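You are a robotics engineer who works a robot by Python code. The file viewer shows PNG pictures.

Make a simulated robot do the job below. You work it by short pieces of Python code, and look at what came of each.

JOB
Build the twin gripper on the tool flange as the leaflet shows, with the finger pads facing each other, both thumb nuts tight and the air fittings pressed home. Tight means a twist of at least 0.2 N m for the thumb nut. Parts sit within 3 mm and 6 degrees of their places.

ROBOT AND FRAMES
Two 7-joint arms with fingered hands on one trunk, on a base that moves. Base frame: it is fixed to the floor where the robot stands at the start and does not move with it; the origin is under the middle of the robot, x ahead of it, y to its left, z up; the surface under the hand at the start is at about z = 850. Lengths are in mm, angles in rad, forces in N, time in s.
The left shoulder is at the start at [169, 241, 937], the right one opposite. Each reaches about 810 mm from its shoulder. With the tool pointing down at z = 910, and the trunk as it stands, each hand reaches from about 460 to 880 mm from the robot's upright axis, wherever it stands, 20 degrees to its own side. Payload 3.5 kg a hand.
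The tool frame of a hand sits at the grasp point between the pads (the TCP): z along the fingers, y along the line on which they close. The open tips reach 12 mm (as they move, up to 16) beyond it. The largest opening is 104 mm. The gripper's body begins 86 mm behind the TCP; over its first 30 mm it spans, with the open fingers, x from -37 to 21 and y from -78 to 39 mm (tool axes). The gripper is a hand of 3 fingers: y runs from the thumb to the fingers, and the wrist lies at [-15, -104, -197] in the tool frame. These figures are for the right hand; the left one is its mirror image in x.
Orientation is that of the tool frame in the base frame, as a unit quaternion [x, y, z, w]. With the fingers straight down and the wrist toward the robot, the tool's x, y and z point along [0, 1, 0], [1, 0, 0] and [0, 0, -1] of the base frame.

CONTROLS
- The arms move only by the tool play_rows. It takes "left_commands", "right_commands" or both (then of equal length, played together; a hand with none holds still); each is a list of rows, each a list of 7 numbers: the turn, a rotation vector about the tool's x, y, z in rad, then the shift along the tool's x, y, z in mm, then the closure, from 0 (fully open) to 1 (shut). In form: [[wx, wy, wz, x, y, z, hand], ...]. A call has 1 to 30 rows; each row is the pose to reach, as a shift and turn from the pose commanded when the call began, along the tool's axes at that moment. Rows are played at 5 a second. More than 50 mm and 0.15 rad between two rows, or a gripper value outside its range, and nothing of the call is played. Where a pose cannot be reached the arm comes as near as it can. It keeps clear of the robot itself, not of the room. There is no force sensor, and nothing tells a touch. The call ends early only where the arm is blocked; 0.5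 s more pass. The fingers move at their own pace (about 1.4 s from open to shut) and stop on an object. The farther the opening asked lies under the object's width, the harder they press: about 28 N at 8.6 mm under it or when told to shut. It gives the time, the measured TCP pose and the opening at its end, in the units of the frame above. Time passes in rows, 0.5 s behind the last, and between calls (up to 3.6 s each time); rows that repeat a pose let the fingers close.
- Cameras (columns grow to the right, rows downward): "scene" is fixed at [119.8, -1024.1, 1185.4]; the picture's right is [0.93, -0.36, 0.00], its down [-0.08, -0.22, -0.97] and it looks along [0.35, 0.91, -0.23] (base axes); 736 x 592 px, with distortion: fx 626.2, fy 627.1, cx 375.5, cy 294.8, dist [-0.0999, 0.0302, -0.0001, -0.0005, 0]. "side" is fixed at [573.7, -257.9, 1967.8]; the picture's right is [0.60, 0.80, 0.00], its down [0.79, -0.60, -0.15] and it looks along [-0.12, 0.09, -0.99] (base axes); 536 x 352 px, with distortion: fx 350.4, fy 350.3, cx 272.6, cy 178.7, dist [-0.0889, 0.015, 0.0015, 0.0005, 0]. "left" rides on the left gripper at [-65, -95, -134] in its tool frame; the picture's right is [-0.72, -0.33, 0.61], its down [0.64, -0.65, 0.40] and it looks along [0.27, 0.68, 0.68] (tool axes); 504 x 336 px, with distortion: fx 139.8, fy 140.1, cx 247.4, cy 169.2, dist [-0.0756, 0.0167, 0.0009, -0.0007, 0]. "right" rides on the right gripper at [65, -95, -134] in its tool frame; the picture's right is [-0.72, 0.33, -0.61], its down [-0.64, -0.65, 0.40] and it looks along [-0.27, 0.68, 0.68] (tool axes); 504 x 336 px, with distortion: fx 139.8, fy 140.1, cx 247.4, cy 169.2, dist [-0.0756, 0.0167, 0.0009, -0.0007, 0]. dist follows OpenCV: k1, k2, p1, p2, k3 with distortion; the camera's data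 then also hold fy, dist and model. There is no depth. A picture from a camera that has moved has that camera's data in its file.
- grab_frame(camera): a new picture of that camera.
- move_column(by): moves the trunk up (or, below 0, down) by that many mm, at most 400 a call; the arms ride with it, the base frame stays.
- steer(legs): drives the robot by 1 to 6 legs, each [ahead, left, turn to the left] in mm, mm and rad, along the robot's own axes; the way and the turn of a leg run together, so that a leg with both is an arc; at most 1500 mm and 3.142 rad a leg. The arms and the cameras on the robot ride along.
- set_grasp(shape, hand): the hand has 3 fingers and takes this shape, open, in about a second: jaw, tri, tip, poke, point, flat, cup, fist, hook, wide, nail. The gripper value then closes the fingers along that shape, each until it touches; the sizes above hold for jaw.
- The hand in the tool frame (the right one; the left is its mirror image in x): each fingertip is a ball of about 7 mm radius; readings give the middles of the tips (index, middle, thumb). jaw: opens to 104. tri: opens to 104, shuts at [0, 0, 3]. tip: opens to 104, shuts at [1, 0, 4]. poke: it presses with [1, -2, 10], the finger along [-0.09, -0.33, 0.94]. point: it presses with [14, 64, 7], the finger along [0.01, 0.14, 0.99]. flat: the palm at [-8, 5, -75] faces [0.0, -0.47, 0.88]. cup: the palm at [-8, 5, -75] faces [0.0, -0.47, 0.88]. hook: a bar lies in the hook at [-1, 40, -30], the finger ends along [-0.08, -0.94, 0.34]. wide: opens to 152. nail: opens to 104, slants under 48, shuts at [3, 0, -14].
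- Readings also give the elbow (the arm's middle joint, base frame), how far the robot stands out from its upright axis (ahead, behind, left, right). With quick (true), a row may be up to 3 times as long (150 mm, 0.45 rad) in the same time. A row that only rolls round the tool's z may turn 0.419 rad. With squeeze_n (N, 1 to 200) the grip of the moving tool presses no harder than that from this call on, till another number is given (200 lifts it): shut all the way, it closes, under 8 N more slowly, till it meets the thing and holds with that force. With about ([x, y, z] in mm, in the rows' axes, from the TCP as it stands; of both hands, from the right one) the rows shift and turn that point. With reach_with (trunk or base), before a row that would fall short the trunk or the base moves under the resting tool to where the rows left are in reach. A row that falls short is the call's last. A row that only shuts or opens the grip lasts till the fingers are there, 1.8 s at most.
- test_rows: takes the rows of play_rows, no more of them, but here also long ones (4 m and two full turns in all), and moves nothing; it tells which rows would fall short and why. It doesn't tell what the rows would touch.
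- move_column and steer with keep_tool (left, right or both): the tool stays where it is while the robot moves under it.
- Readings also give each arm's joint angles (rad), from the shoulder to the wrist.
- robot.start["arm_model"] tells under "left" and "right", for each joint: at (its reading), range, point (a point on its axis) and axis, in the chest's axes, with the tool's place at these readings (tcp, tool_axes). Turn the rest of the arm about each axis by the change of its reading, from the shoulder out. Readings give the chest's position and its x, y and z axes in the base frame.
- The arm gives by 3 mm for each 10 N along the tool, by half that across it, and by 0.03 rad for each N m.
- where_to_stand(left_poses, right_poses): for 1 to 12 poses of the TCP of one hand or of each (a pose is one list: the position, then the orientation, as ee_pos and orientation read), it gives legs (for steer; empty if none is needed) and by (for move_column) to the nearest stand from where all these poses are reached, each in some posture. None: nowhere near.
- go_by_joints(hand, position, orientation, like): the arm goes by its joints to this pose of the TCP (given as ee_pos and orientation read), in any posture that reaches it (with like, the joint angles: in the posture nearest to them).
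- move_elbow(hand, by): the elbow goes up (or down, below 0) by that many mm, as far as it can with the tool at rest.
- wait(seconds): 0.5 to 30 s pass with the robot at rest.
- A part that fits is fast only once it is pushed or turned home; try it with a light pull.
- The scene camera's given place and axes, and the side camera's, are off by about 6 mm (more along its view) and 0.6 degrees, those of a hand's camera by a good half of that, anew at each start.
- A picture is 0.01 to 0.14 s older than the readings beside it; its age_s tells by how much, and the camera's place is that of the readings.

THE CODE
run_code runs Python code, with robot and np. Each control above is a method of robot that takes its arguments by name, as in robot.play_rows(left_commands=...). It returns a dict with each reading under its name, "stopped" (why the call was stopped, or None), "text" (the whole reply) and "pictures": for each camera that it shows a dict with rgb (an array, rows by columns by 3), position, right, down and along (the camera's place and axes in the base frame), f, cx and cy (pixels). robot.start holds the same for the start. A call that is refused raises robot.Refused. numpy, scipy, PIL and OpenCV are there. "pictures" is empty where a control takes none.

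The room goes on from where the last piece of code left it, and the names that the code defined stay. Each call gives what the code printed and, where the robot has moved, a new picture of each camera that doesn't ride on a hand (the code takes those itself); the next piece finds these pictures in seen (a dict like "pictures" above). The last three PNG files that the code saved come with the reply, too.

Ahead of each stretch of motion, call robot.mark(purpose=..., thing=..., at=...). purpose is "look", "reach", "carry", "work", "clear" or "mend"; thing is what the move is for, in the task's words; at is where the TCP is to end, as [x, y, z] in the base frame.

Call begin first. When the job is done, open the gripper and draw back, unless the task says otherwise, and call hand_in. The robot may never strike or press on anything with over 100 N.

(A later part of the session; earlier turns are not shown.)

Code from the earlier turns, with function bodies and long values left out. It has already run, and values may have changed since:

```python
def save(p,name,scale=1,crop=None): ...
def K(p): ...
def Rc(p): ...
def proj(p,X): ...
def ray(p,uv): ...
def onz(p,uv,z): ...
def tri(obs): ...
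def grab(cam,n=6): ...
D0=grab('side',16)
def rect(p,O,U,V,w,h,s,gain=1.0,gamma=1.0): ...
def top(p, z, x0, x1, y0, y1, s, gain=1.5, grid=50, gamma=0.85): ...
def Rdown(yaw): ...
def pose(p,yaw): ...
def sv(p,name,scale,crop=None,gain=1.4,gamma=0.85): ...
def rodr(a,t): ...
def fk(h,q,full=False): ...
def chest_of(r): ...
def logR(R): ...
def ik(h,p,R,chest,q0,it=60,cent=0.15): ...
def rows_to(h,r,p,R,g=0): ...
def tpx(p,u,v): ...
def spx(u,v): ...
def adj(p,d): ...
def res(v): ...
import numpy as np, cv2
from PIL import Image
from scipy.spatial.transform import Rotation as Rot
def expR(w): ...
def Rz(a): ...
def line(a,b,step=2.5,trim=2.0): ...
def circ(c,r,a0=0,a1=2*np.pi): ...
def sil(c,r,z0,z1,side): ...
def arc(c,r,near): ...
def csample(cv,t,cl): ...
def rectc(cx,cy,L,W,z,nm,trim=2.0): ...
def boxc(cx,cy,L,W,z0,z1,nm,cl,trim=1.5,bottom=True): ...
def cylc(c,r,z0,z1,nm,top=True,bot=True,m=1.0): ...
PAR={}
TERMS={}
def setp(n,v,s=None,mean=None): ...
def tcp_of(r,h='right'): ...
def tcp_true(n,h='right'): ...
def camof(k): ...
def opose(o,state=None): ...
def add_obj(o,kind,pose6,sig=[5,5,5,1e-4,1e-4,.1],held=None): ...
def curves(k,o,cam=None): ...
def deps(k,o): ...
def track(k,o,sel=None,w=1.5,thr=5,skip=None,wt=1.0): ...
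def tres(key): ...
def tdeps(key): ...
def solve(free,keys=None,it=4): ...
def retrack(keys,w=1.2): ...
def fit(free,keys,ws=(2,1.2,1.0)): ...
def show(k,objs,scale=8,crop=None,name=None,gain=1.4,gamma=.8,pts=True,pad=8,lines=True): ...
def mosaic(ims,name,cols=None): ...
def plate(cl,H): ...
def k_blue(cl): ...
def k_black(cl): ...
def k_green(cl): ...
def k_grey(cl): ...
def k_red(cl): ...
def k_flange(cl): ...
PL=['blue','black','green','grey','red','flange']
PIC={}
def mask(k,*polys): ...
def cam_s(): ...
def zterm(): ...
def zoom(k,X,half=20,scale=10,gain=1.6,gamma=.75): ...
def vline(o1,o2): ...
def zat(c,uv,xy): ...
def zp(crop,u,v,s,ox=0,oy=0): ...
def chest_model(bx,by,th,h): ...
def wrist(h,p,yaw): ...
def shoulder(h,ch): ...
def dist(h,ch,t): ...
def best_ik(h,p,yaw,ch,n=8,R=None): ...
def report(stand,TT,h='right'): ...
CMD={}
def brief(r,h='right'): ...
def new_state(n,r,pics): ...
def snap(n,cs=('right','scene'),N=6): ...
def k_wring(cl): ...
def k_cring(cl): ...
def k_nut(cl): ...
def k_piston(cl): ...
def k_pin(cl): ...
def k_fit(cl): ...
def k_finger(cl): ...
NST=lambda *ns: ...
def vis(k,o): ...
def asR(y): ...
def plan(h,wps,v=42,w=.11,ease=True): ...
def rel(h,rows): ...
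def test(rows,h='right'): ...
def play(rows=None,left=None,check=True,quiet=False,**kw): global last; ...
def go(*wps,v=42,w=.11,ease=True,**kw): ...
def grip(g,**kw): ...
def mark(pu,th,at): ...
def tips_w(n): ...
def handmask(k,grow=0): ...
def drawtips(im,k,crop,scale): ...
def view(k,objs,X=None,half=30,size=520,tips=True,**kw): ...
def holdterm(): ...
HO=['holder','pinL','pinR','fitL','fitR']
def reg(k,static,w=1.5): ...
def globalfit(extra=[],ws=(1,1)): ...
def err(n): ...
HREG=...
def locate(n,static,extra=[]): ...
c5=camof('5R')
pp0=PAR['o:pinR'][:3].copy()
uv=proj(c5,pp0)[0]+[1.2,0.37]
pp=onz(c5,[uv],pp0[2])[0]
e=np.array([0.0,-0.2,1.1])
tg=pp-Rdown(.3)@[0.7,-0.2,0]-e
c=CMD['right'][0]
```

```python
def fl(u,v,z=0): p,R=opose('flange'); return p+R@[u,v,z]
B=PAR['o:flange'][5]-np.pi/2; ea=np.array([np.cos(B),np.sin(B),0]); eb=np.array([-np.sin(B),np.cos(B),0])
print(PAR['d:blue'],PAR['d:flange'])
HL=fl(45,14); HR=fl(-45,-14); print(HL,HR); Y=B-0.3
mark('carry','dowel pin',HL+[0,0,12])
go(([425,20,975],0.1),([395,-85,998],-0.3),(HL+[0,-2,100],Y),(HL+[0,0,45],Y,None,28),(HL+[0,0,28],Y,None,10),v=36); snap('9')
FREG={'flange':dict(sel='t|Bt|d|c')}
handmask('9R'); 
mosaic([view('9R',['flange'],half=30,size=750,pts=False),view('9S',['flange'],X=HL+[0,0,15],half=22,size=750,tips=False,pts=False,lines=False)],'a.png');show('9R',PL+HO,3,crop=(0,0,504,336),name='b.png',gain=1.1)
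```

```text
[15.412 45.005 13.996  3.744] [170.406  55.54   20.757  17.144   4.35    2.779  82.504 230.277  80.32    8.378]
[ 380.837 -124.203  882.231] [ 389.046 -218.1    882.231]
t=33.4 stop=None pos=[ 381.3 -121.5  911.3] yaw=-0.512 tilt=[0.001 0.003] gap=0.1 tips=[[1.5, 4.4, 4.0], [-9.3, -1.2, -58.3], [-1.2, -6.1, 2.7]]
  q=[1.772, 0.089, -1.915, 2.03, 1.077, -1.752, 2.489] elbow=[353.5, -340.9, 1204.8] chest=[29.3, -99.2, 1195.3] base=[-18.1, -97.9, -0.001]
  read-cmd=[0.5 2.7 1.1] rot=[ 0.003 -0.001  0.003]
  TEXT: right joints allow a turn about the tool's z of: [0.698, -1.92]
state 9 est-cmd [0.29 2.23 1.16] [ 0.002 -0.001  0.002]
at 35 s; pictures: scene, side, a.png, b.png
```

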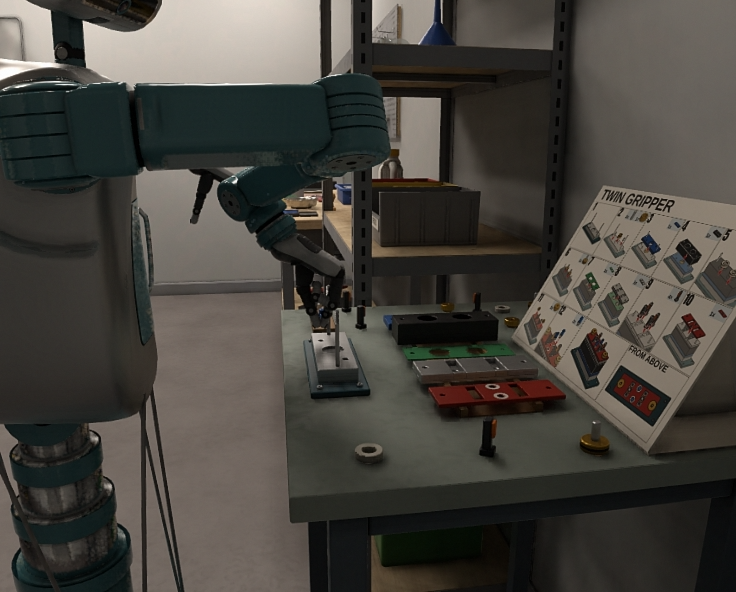

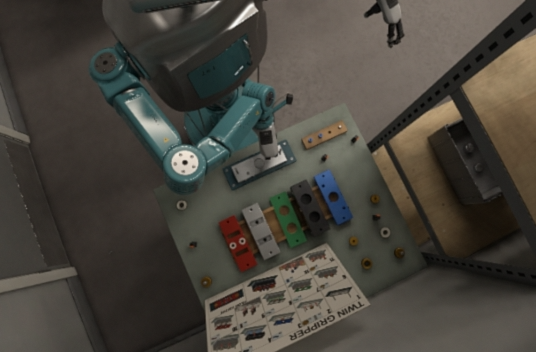

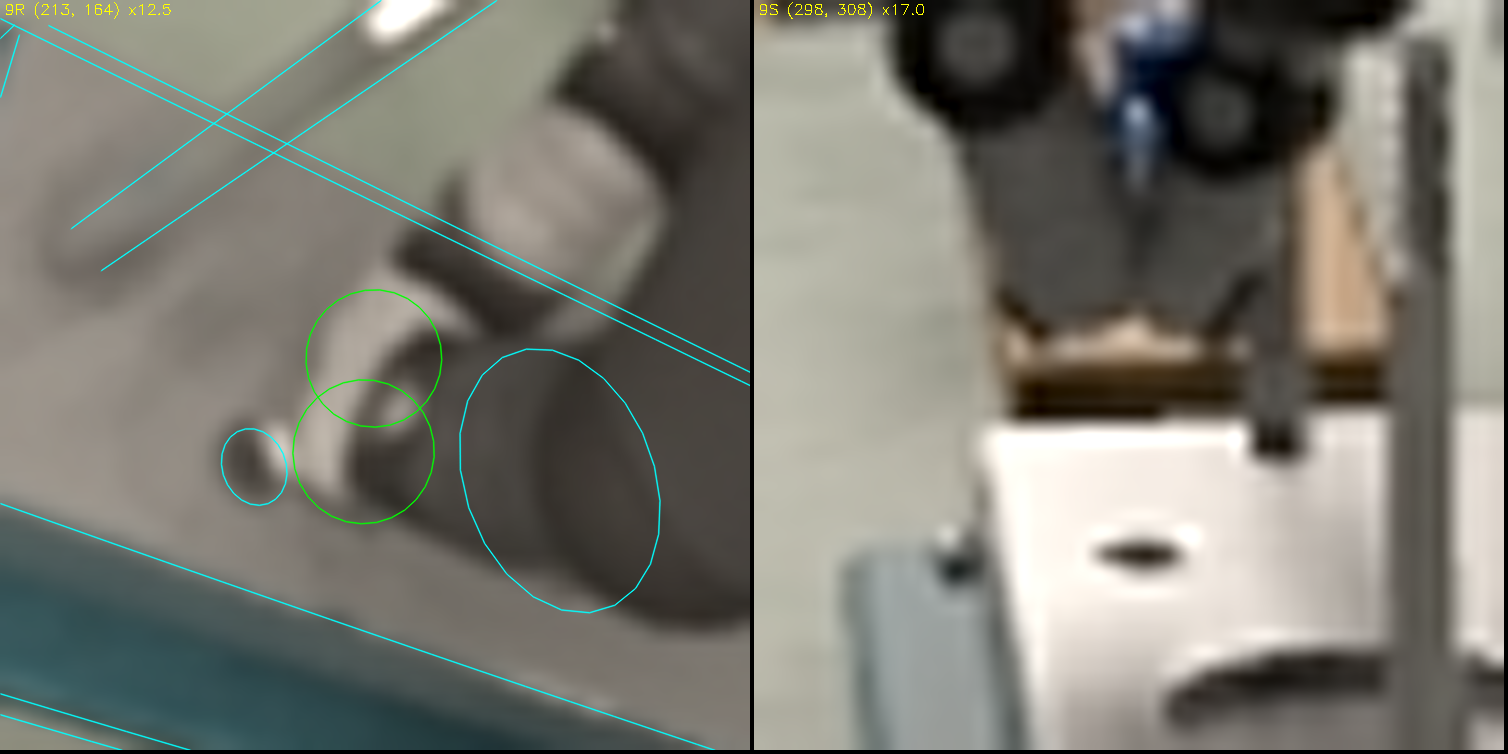

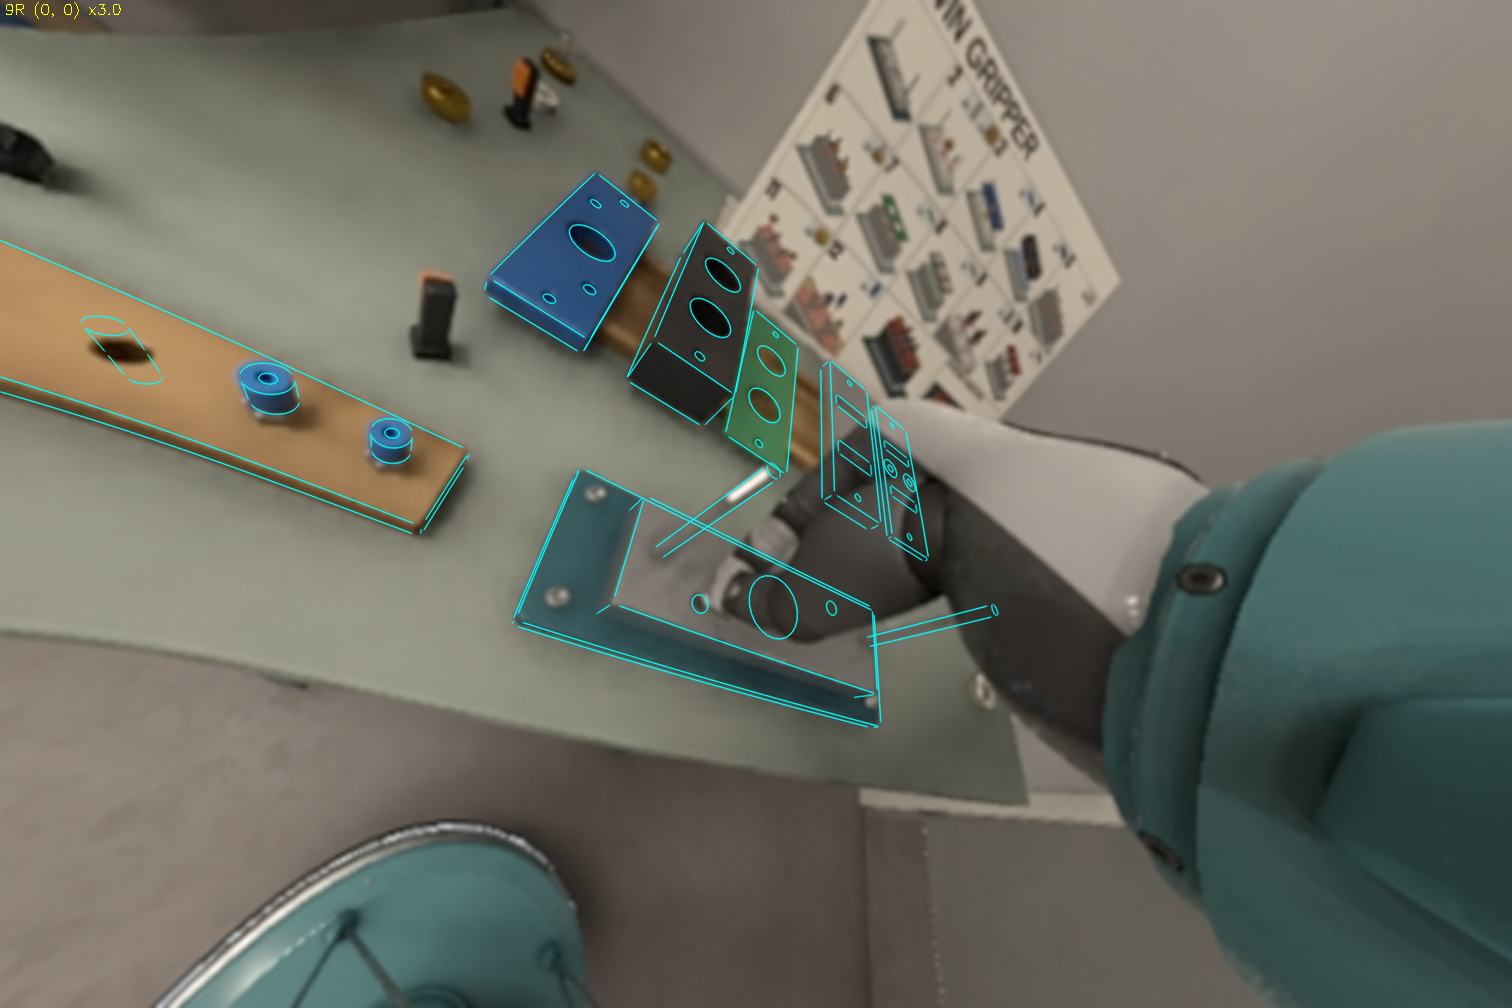

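```python
S9=grab('scene',12); D9=grab('side',12); L9=grab('left',8)
def diffim(a,b,g=4):
    A=a['f32'];Bm=b['f32']; Bm=Bm*(np.median(A)/np.median(Bm)); return np.clip(np.abs(A-Bm)*g,0,255).astype(np.uint8)
mosaic([sv(D9,None,5,(200,60,400,240)),cv2.resize(diffim(D9,PIC['2D'])[60:240,200:400],None,fx=4,fy=4)],'a.png')
mosaic([sv(S9,None,2),cv2.resize(diffim(S9,PIC['2S'],5)[250:592,100:640],None,fx=1.5,fy=1.5)],'b.png',1)
sv(L9,'c.png',3)
```

```text
at 35 s; pictures: a.png, b.png, c.png
```

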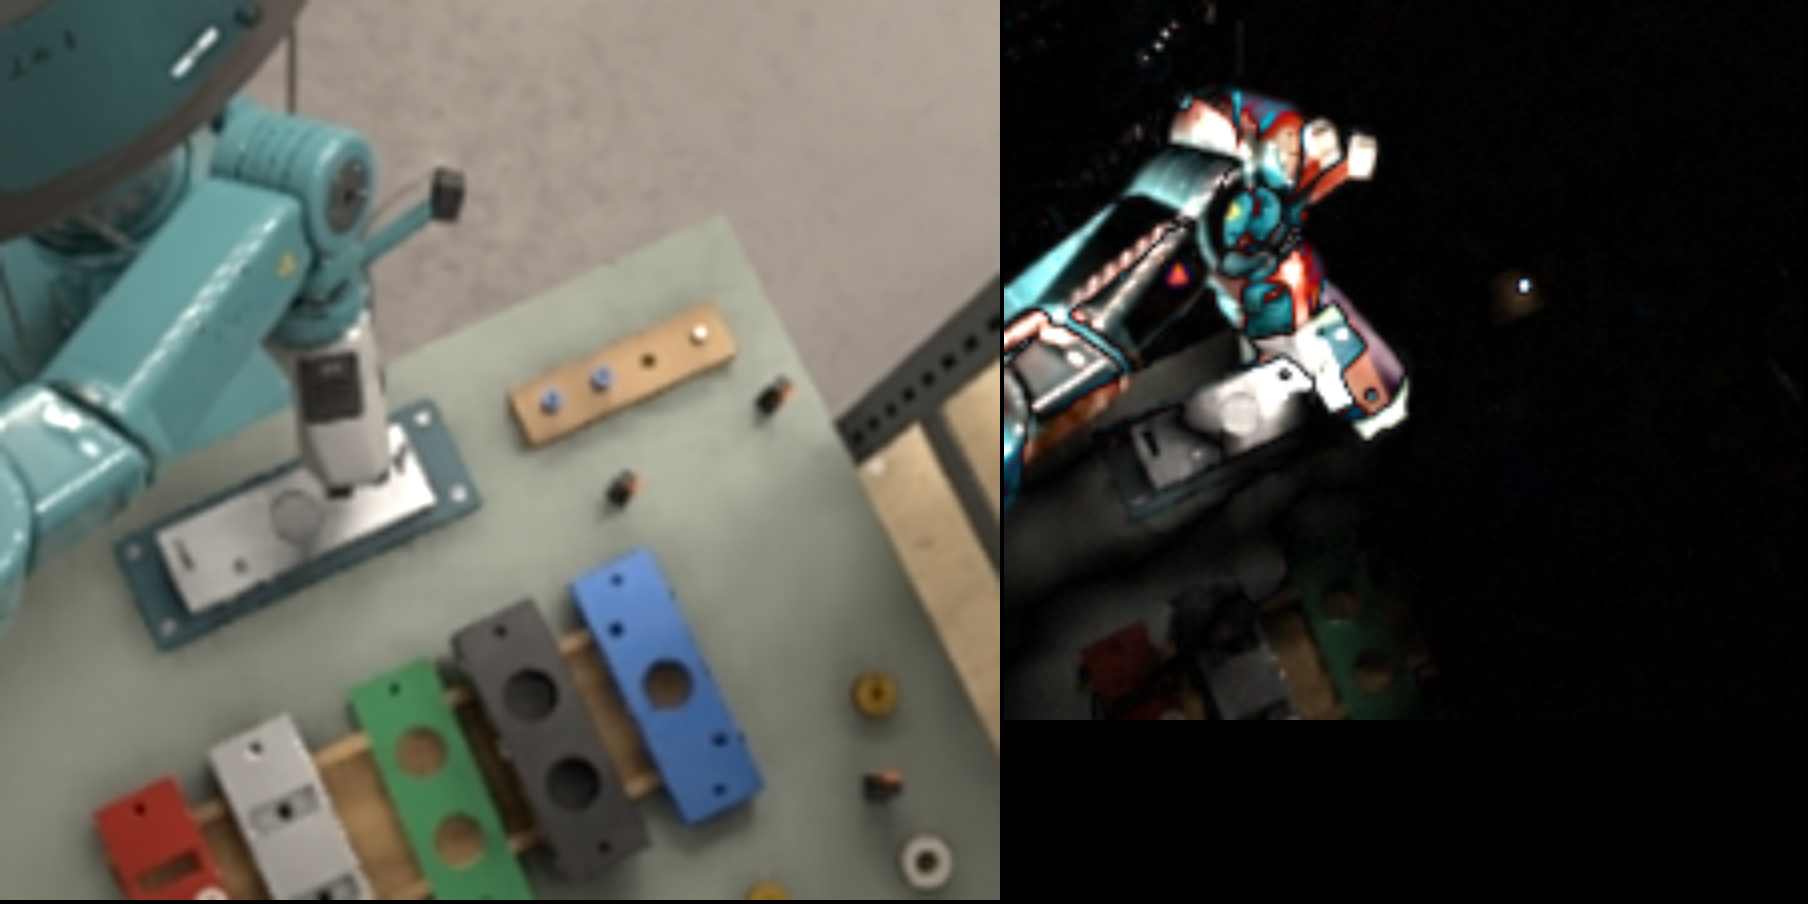

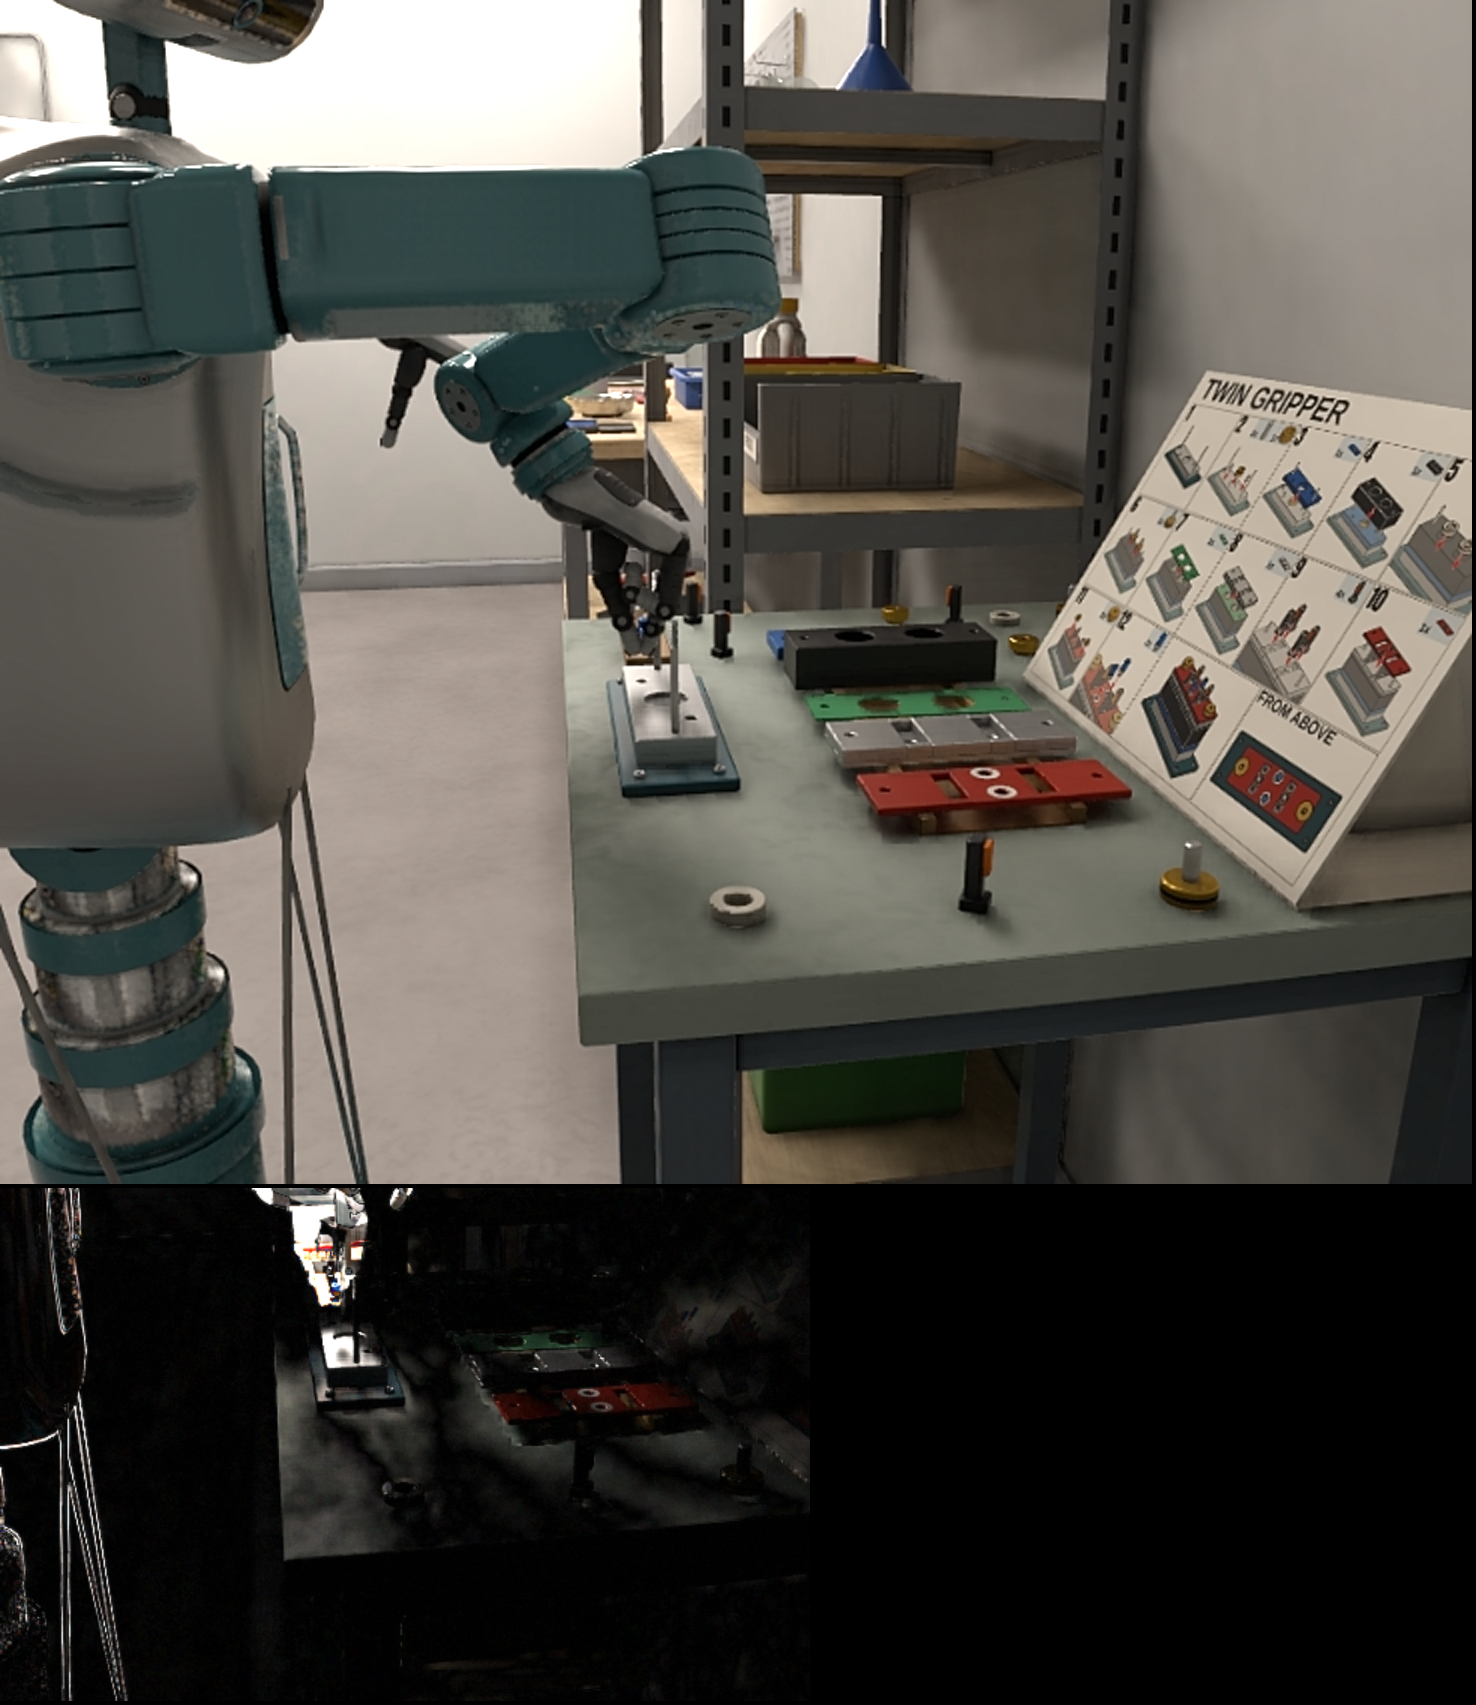

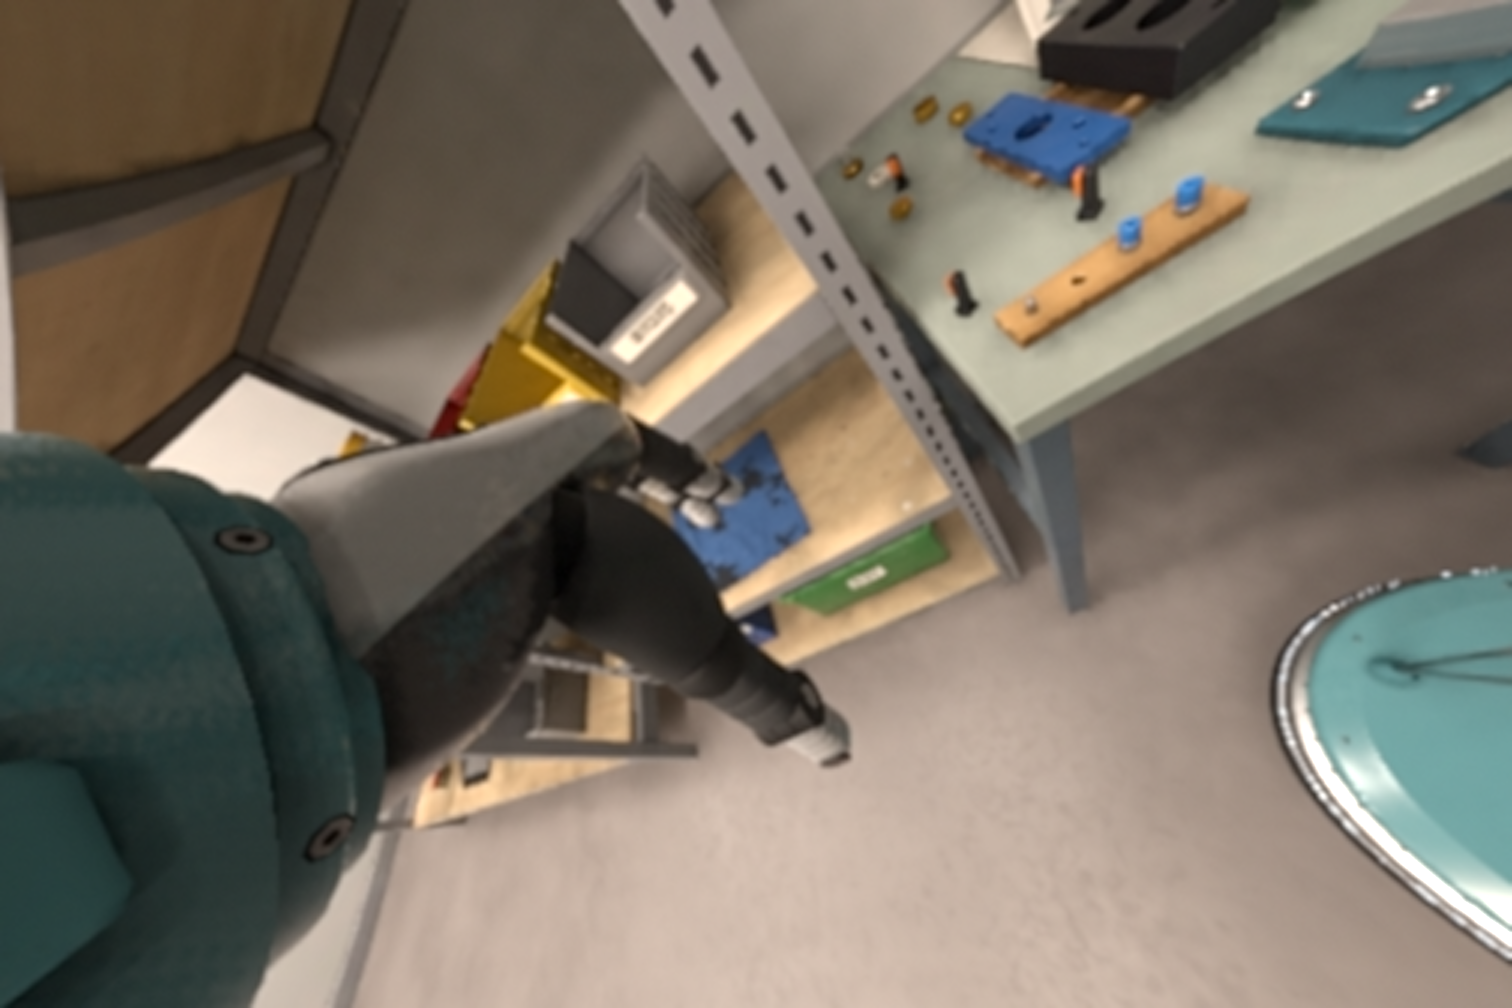

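```python
R9=grab('right',10)
sv(R9,'a.png',3.3,gain=1.3)
mosaic([sv(D9,None,2.8,gain=1.2),cv2.resize(diffim(D9,PIC['2D'],10),None,fx=2.8,fy=2.8)],'b.png',1)
mosaic([sv(S9,None,10,(290,265,370,365)),sv(R9,None,10,(210,150,300,230))],'c.png')
```

```text
at 35 s; pictures: a.png, b.png, c.png
```

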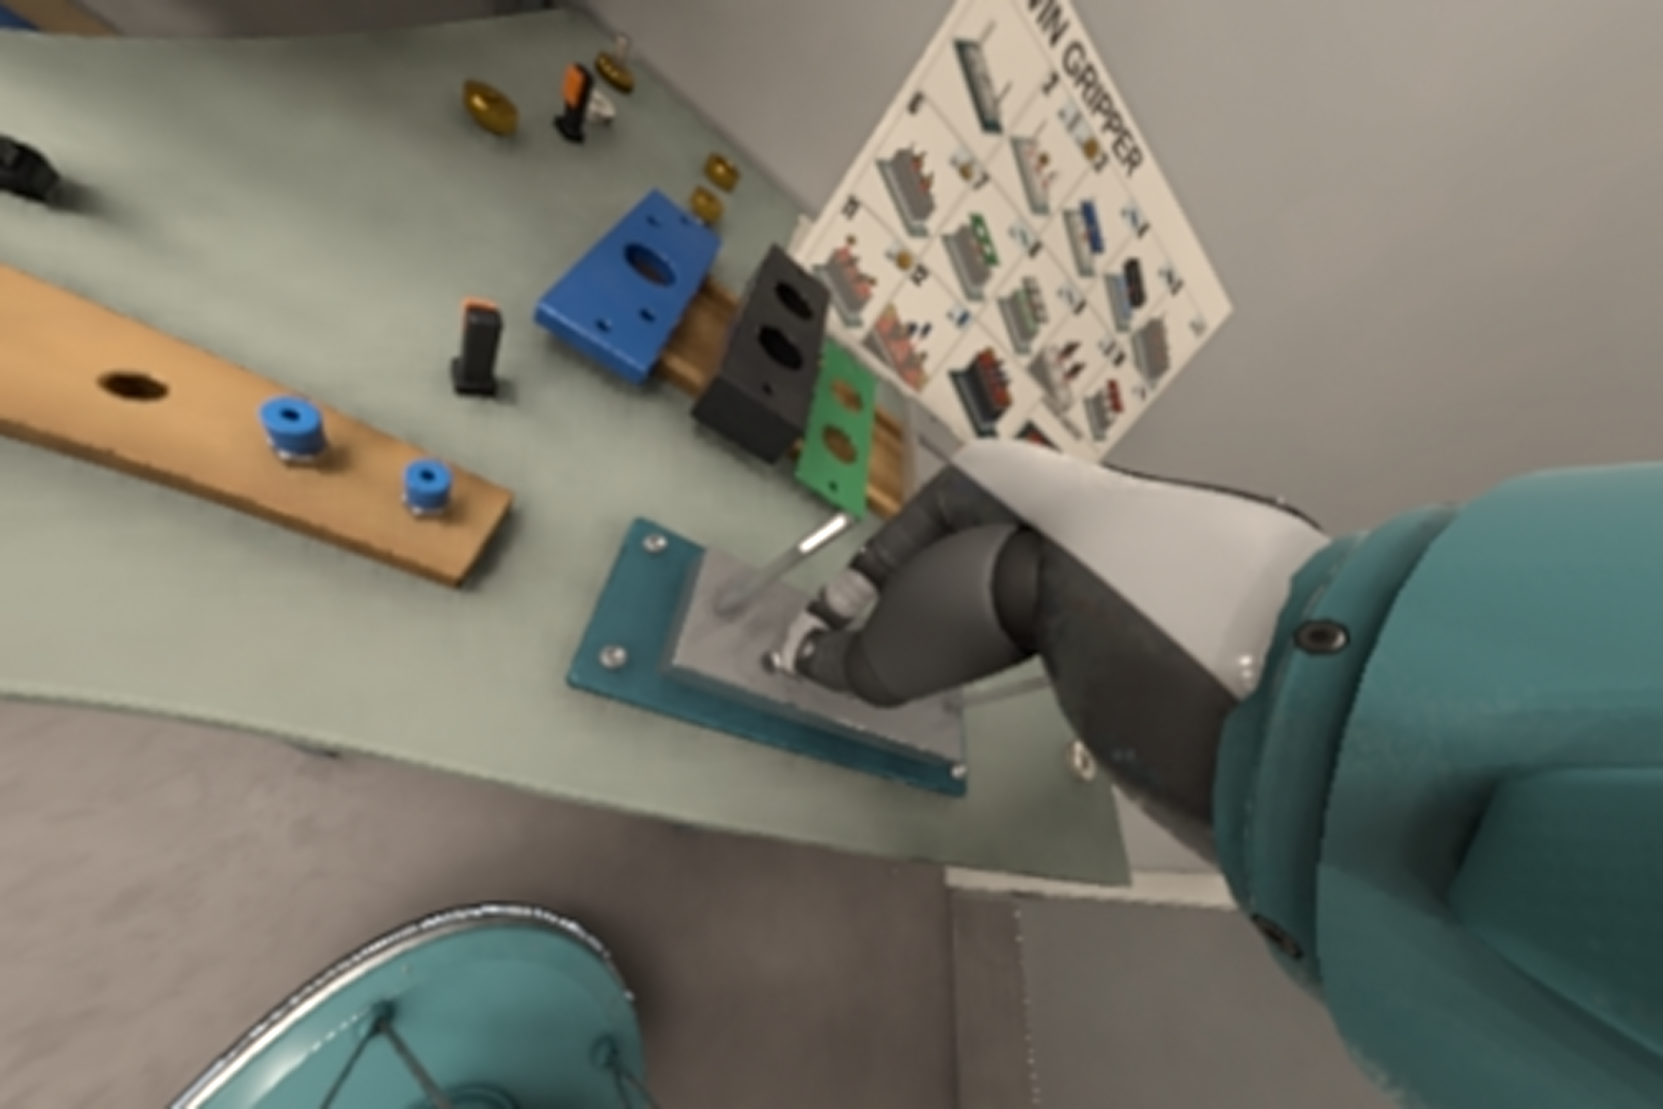

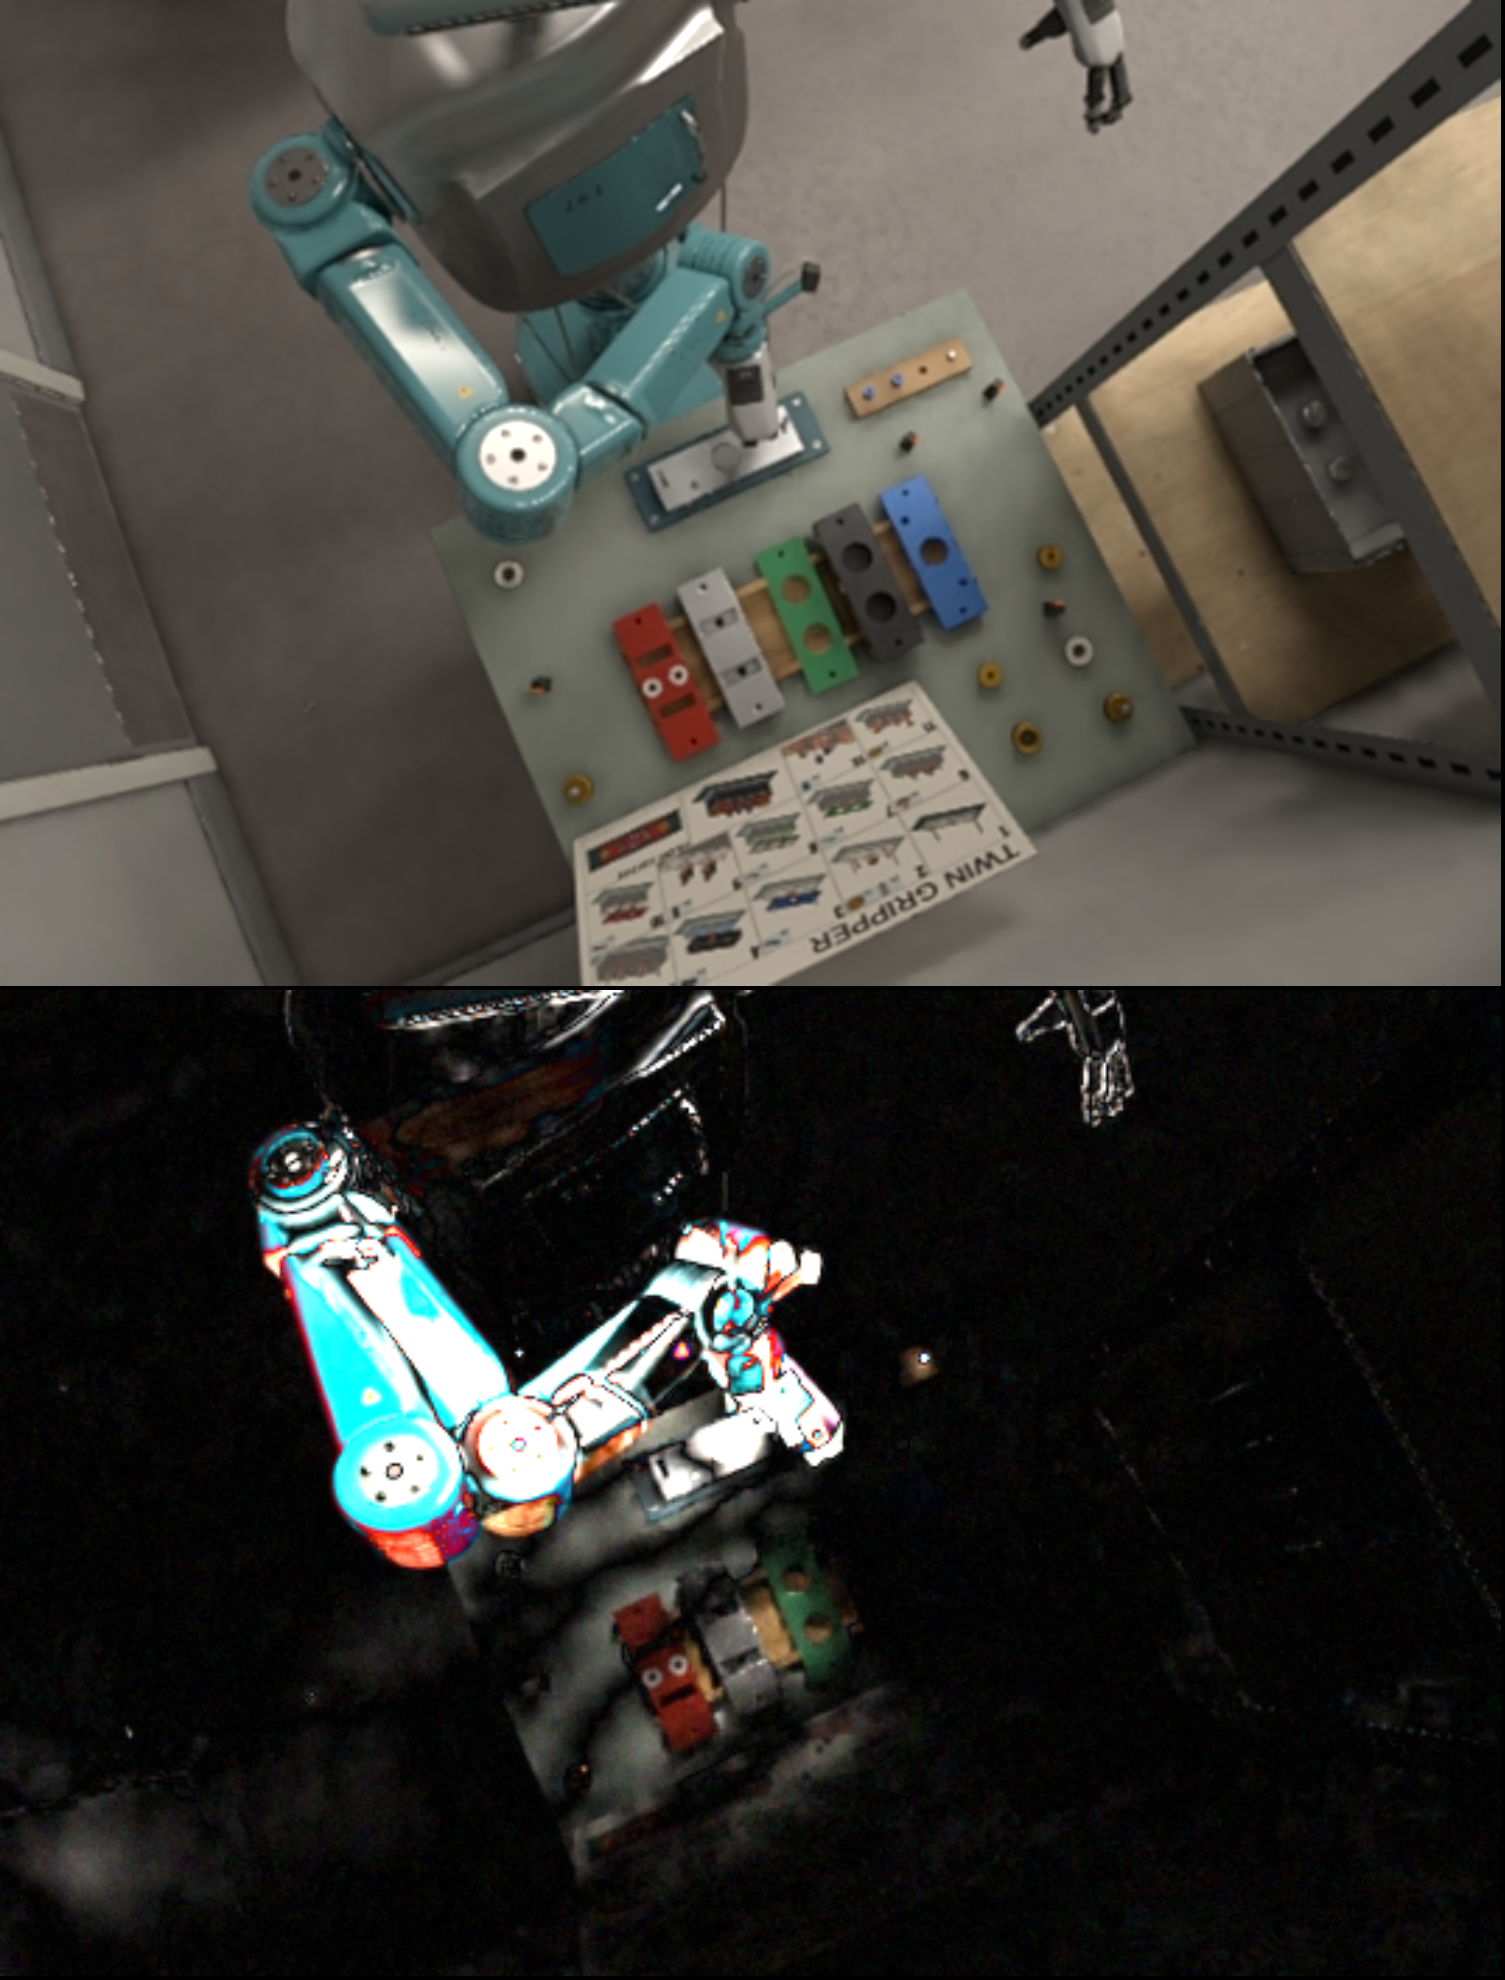

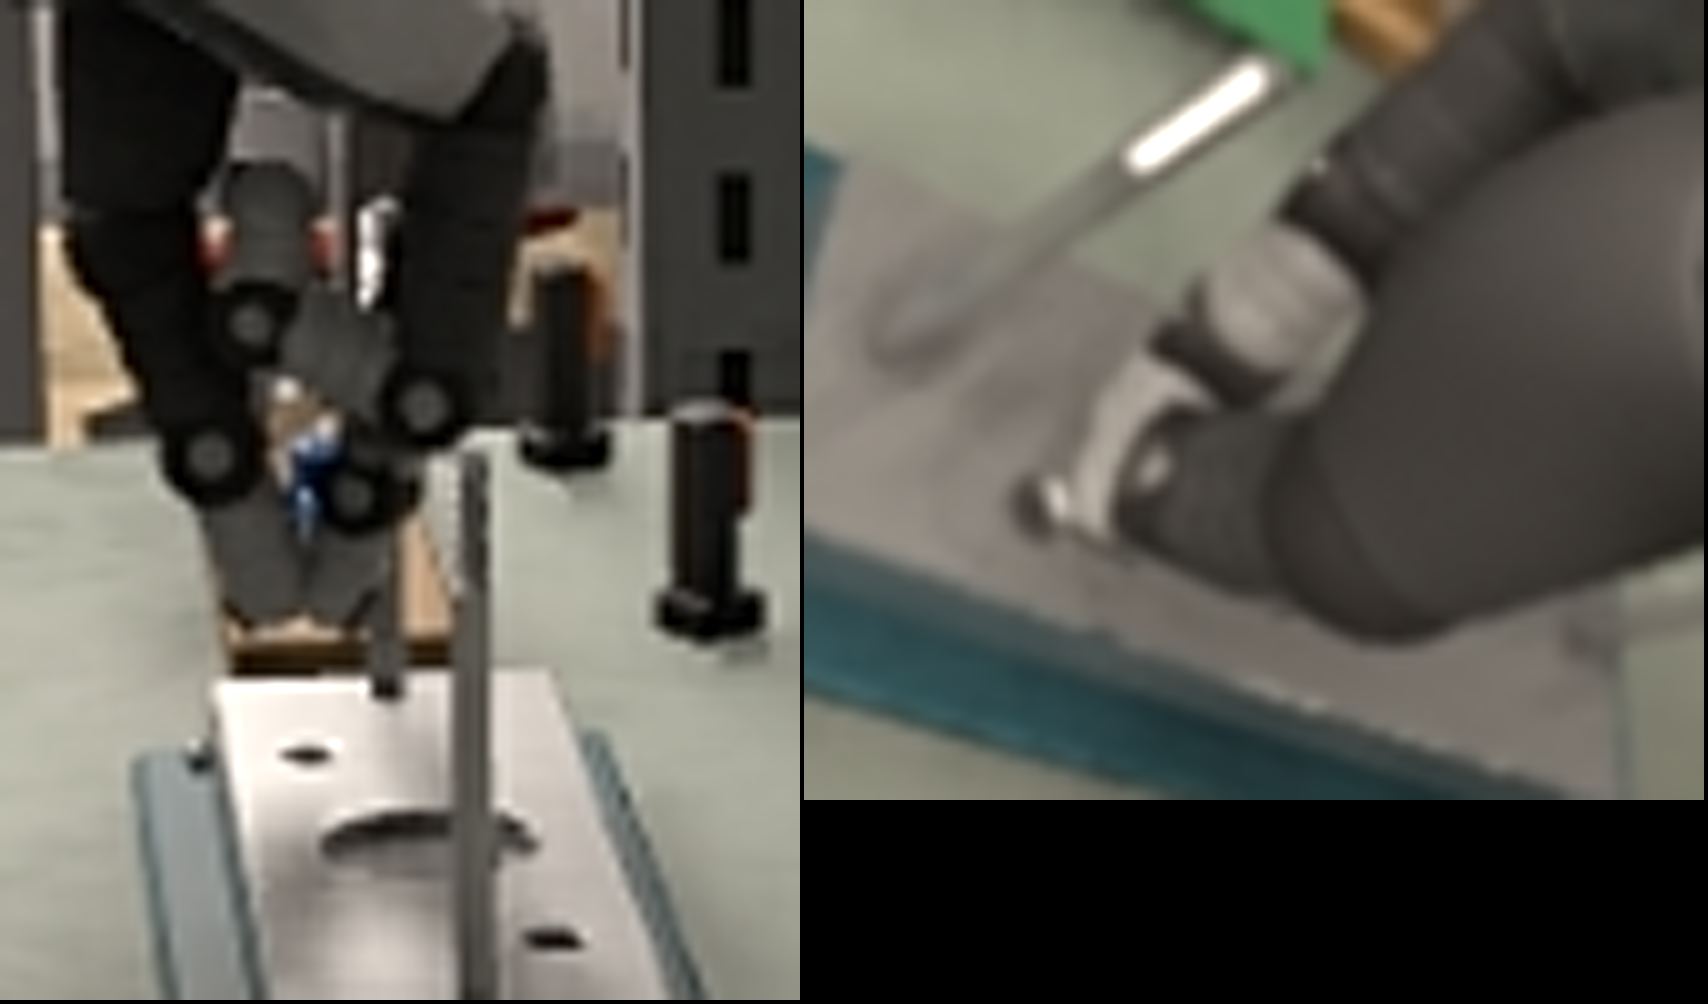

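```python
D9b=grab('side',30)
cr=(90,232,130,272)
mosaic([sv(p,None,10,cr,gain=3) for p in [D0,PIC['1D'],PIC['2D'],D9b]],'a.png')
cD=camof('2D'); print(onz(cD,[(110.4,252.2)],3))
X=onz(cD,[(110.4,252.2)],3)[0]; print(proj(camof('9S'),X),proj(camof('9R'),X),(X-camof('9R')['position'])@Rc(camof('9R')).T)
g1=cv2.GaussianBlur(D9b['f32'],(0,0),.7)-cv2.GaussianBlur(D9b['f32'],(0,0),3); g0=cv2.GaussianBlur(PIC['1D']['f32'],(0,0),.7)-cv2.GaussianBlur(PIC['1D']['f32'],(0,0),3); g2=cv2.GaussianBlur(PIC['2D']['f32'],(0,0),.7)-cv2.GaussianBlur(PIC['2D']['f32'],(0,0),3)
dd=np.minimum(np.abs(g1-g0),np.abs(g1-g2)).mean(2); Image.fromarray(cv2.resize(np.clip(dd*60,0,255).astype(np.uint8),None,fx=3,fy=3)).save('b.png')
```

```text
[[  126.108 -1076.956     3.   ]]
[[ 1133.811 51753.992]] [[270.825 264.833]] [ 210.754  856.066 1211.94 ]
at 35 s; pictures: a.png, b.png
```

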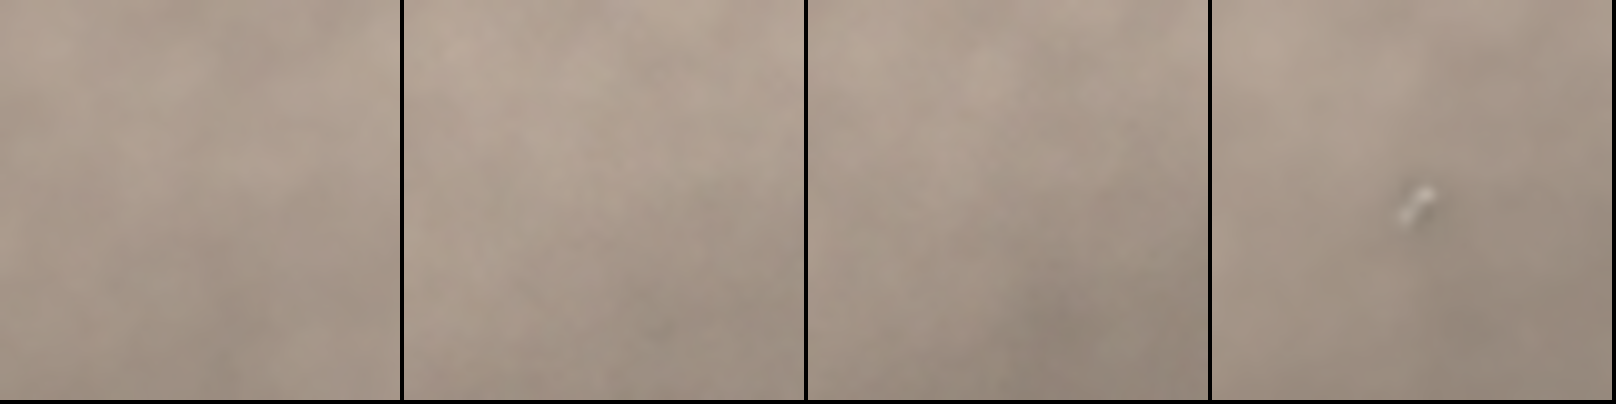

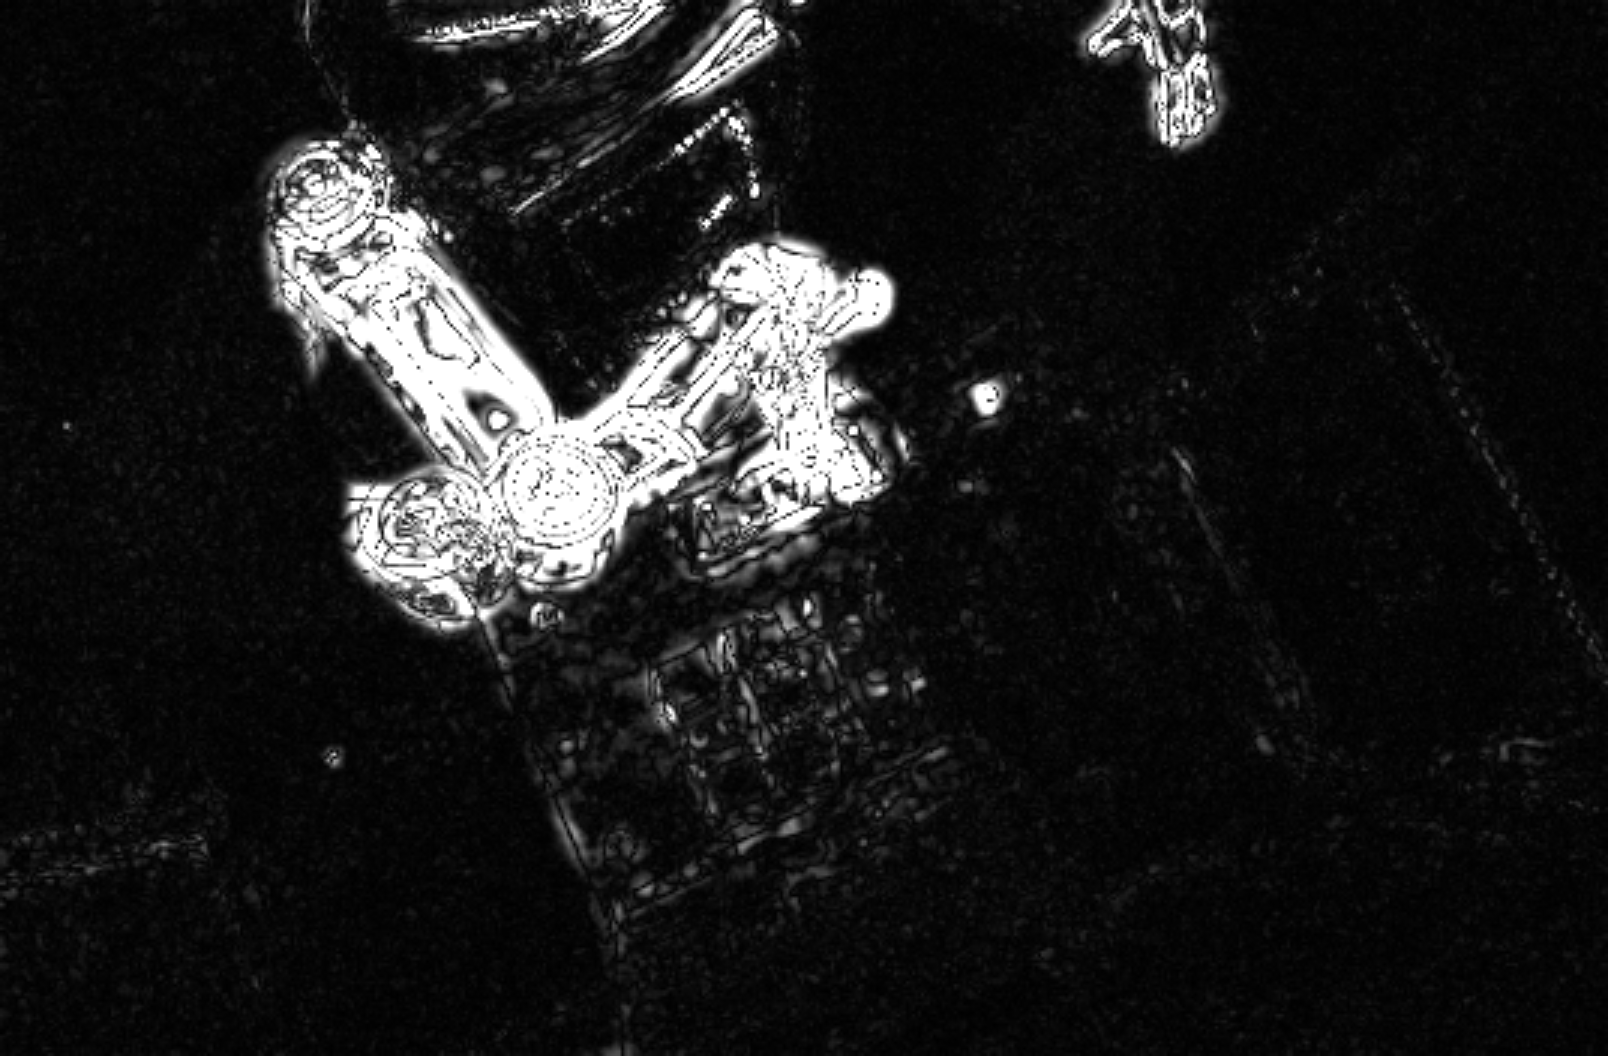

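```python
PF=np.array([126,-1077,0.])
def poseR(p,R): return list(map(float,p))+list(map(float,Rot.from_matrix(R).as_quat()))
for z in [10,40,70,100,130,160]:
    for tilt in [0,-.25,-.49]:
        R=Rdown(-1.3)@expR([-tilt,0,0])
        wv=R@[-15,-104,-197]
        r=robot.where_to_stand(right_poses=[poseR([126,-1077,z],R)]); print(z,tilt,wv.round(),r['legs'],r['by'])
```

```text
10 0 [-42.  96. 197.] None None
10 -0.25 [-28.  46. 217.] None None
10 -0.49 [-14.  -5. 223.] None None
40 0 [-42.  96. 197.] None None
40 -0.25 [-28.  46. 217.] None None
40 -0.49 [-14.  -5. 223.] None None
70 0 [-42.  96. 197.] None None
70 -0.25 [-28.  46. 217.] None None
70 -0.49 [-14.  -5. 223.] None None
100 0 [-42.  96. 197.] None None
100 -0.25 [-28.  46. 217.] None None
100 -0.49 [-14.  -5. 223.] None None
130 0 [-42.  96. 197.] None None
130 -0.25 [-28.  46. 217.] None None
130 -0.49 [-14.  -5. 223.] None None
160 0 [-42.  96. 197.] None None
160 -0.25 [-28.  46. 217.] None None
160 -0.49 [-14.  -5. 223.] None None
at 35 s; pictures: scene, side
```

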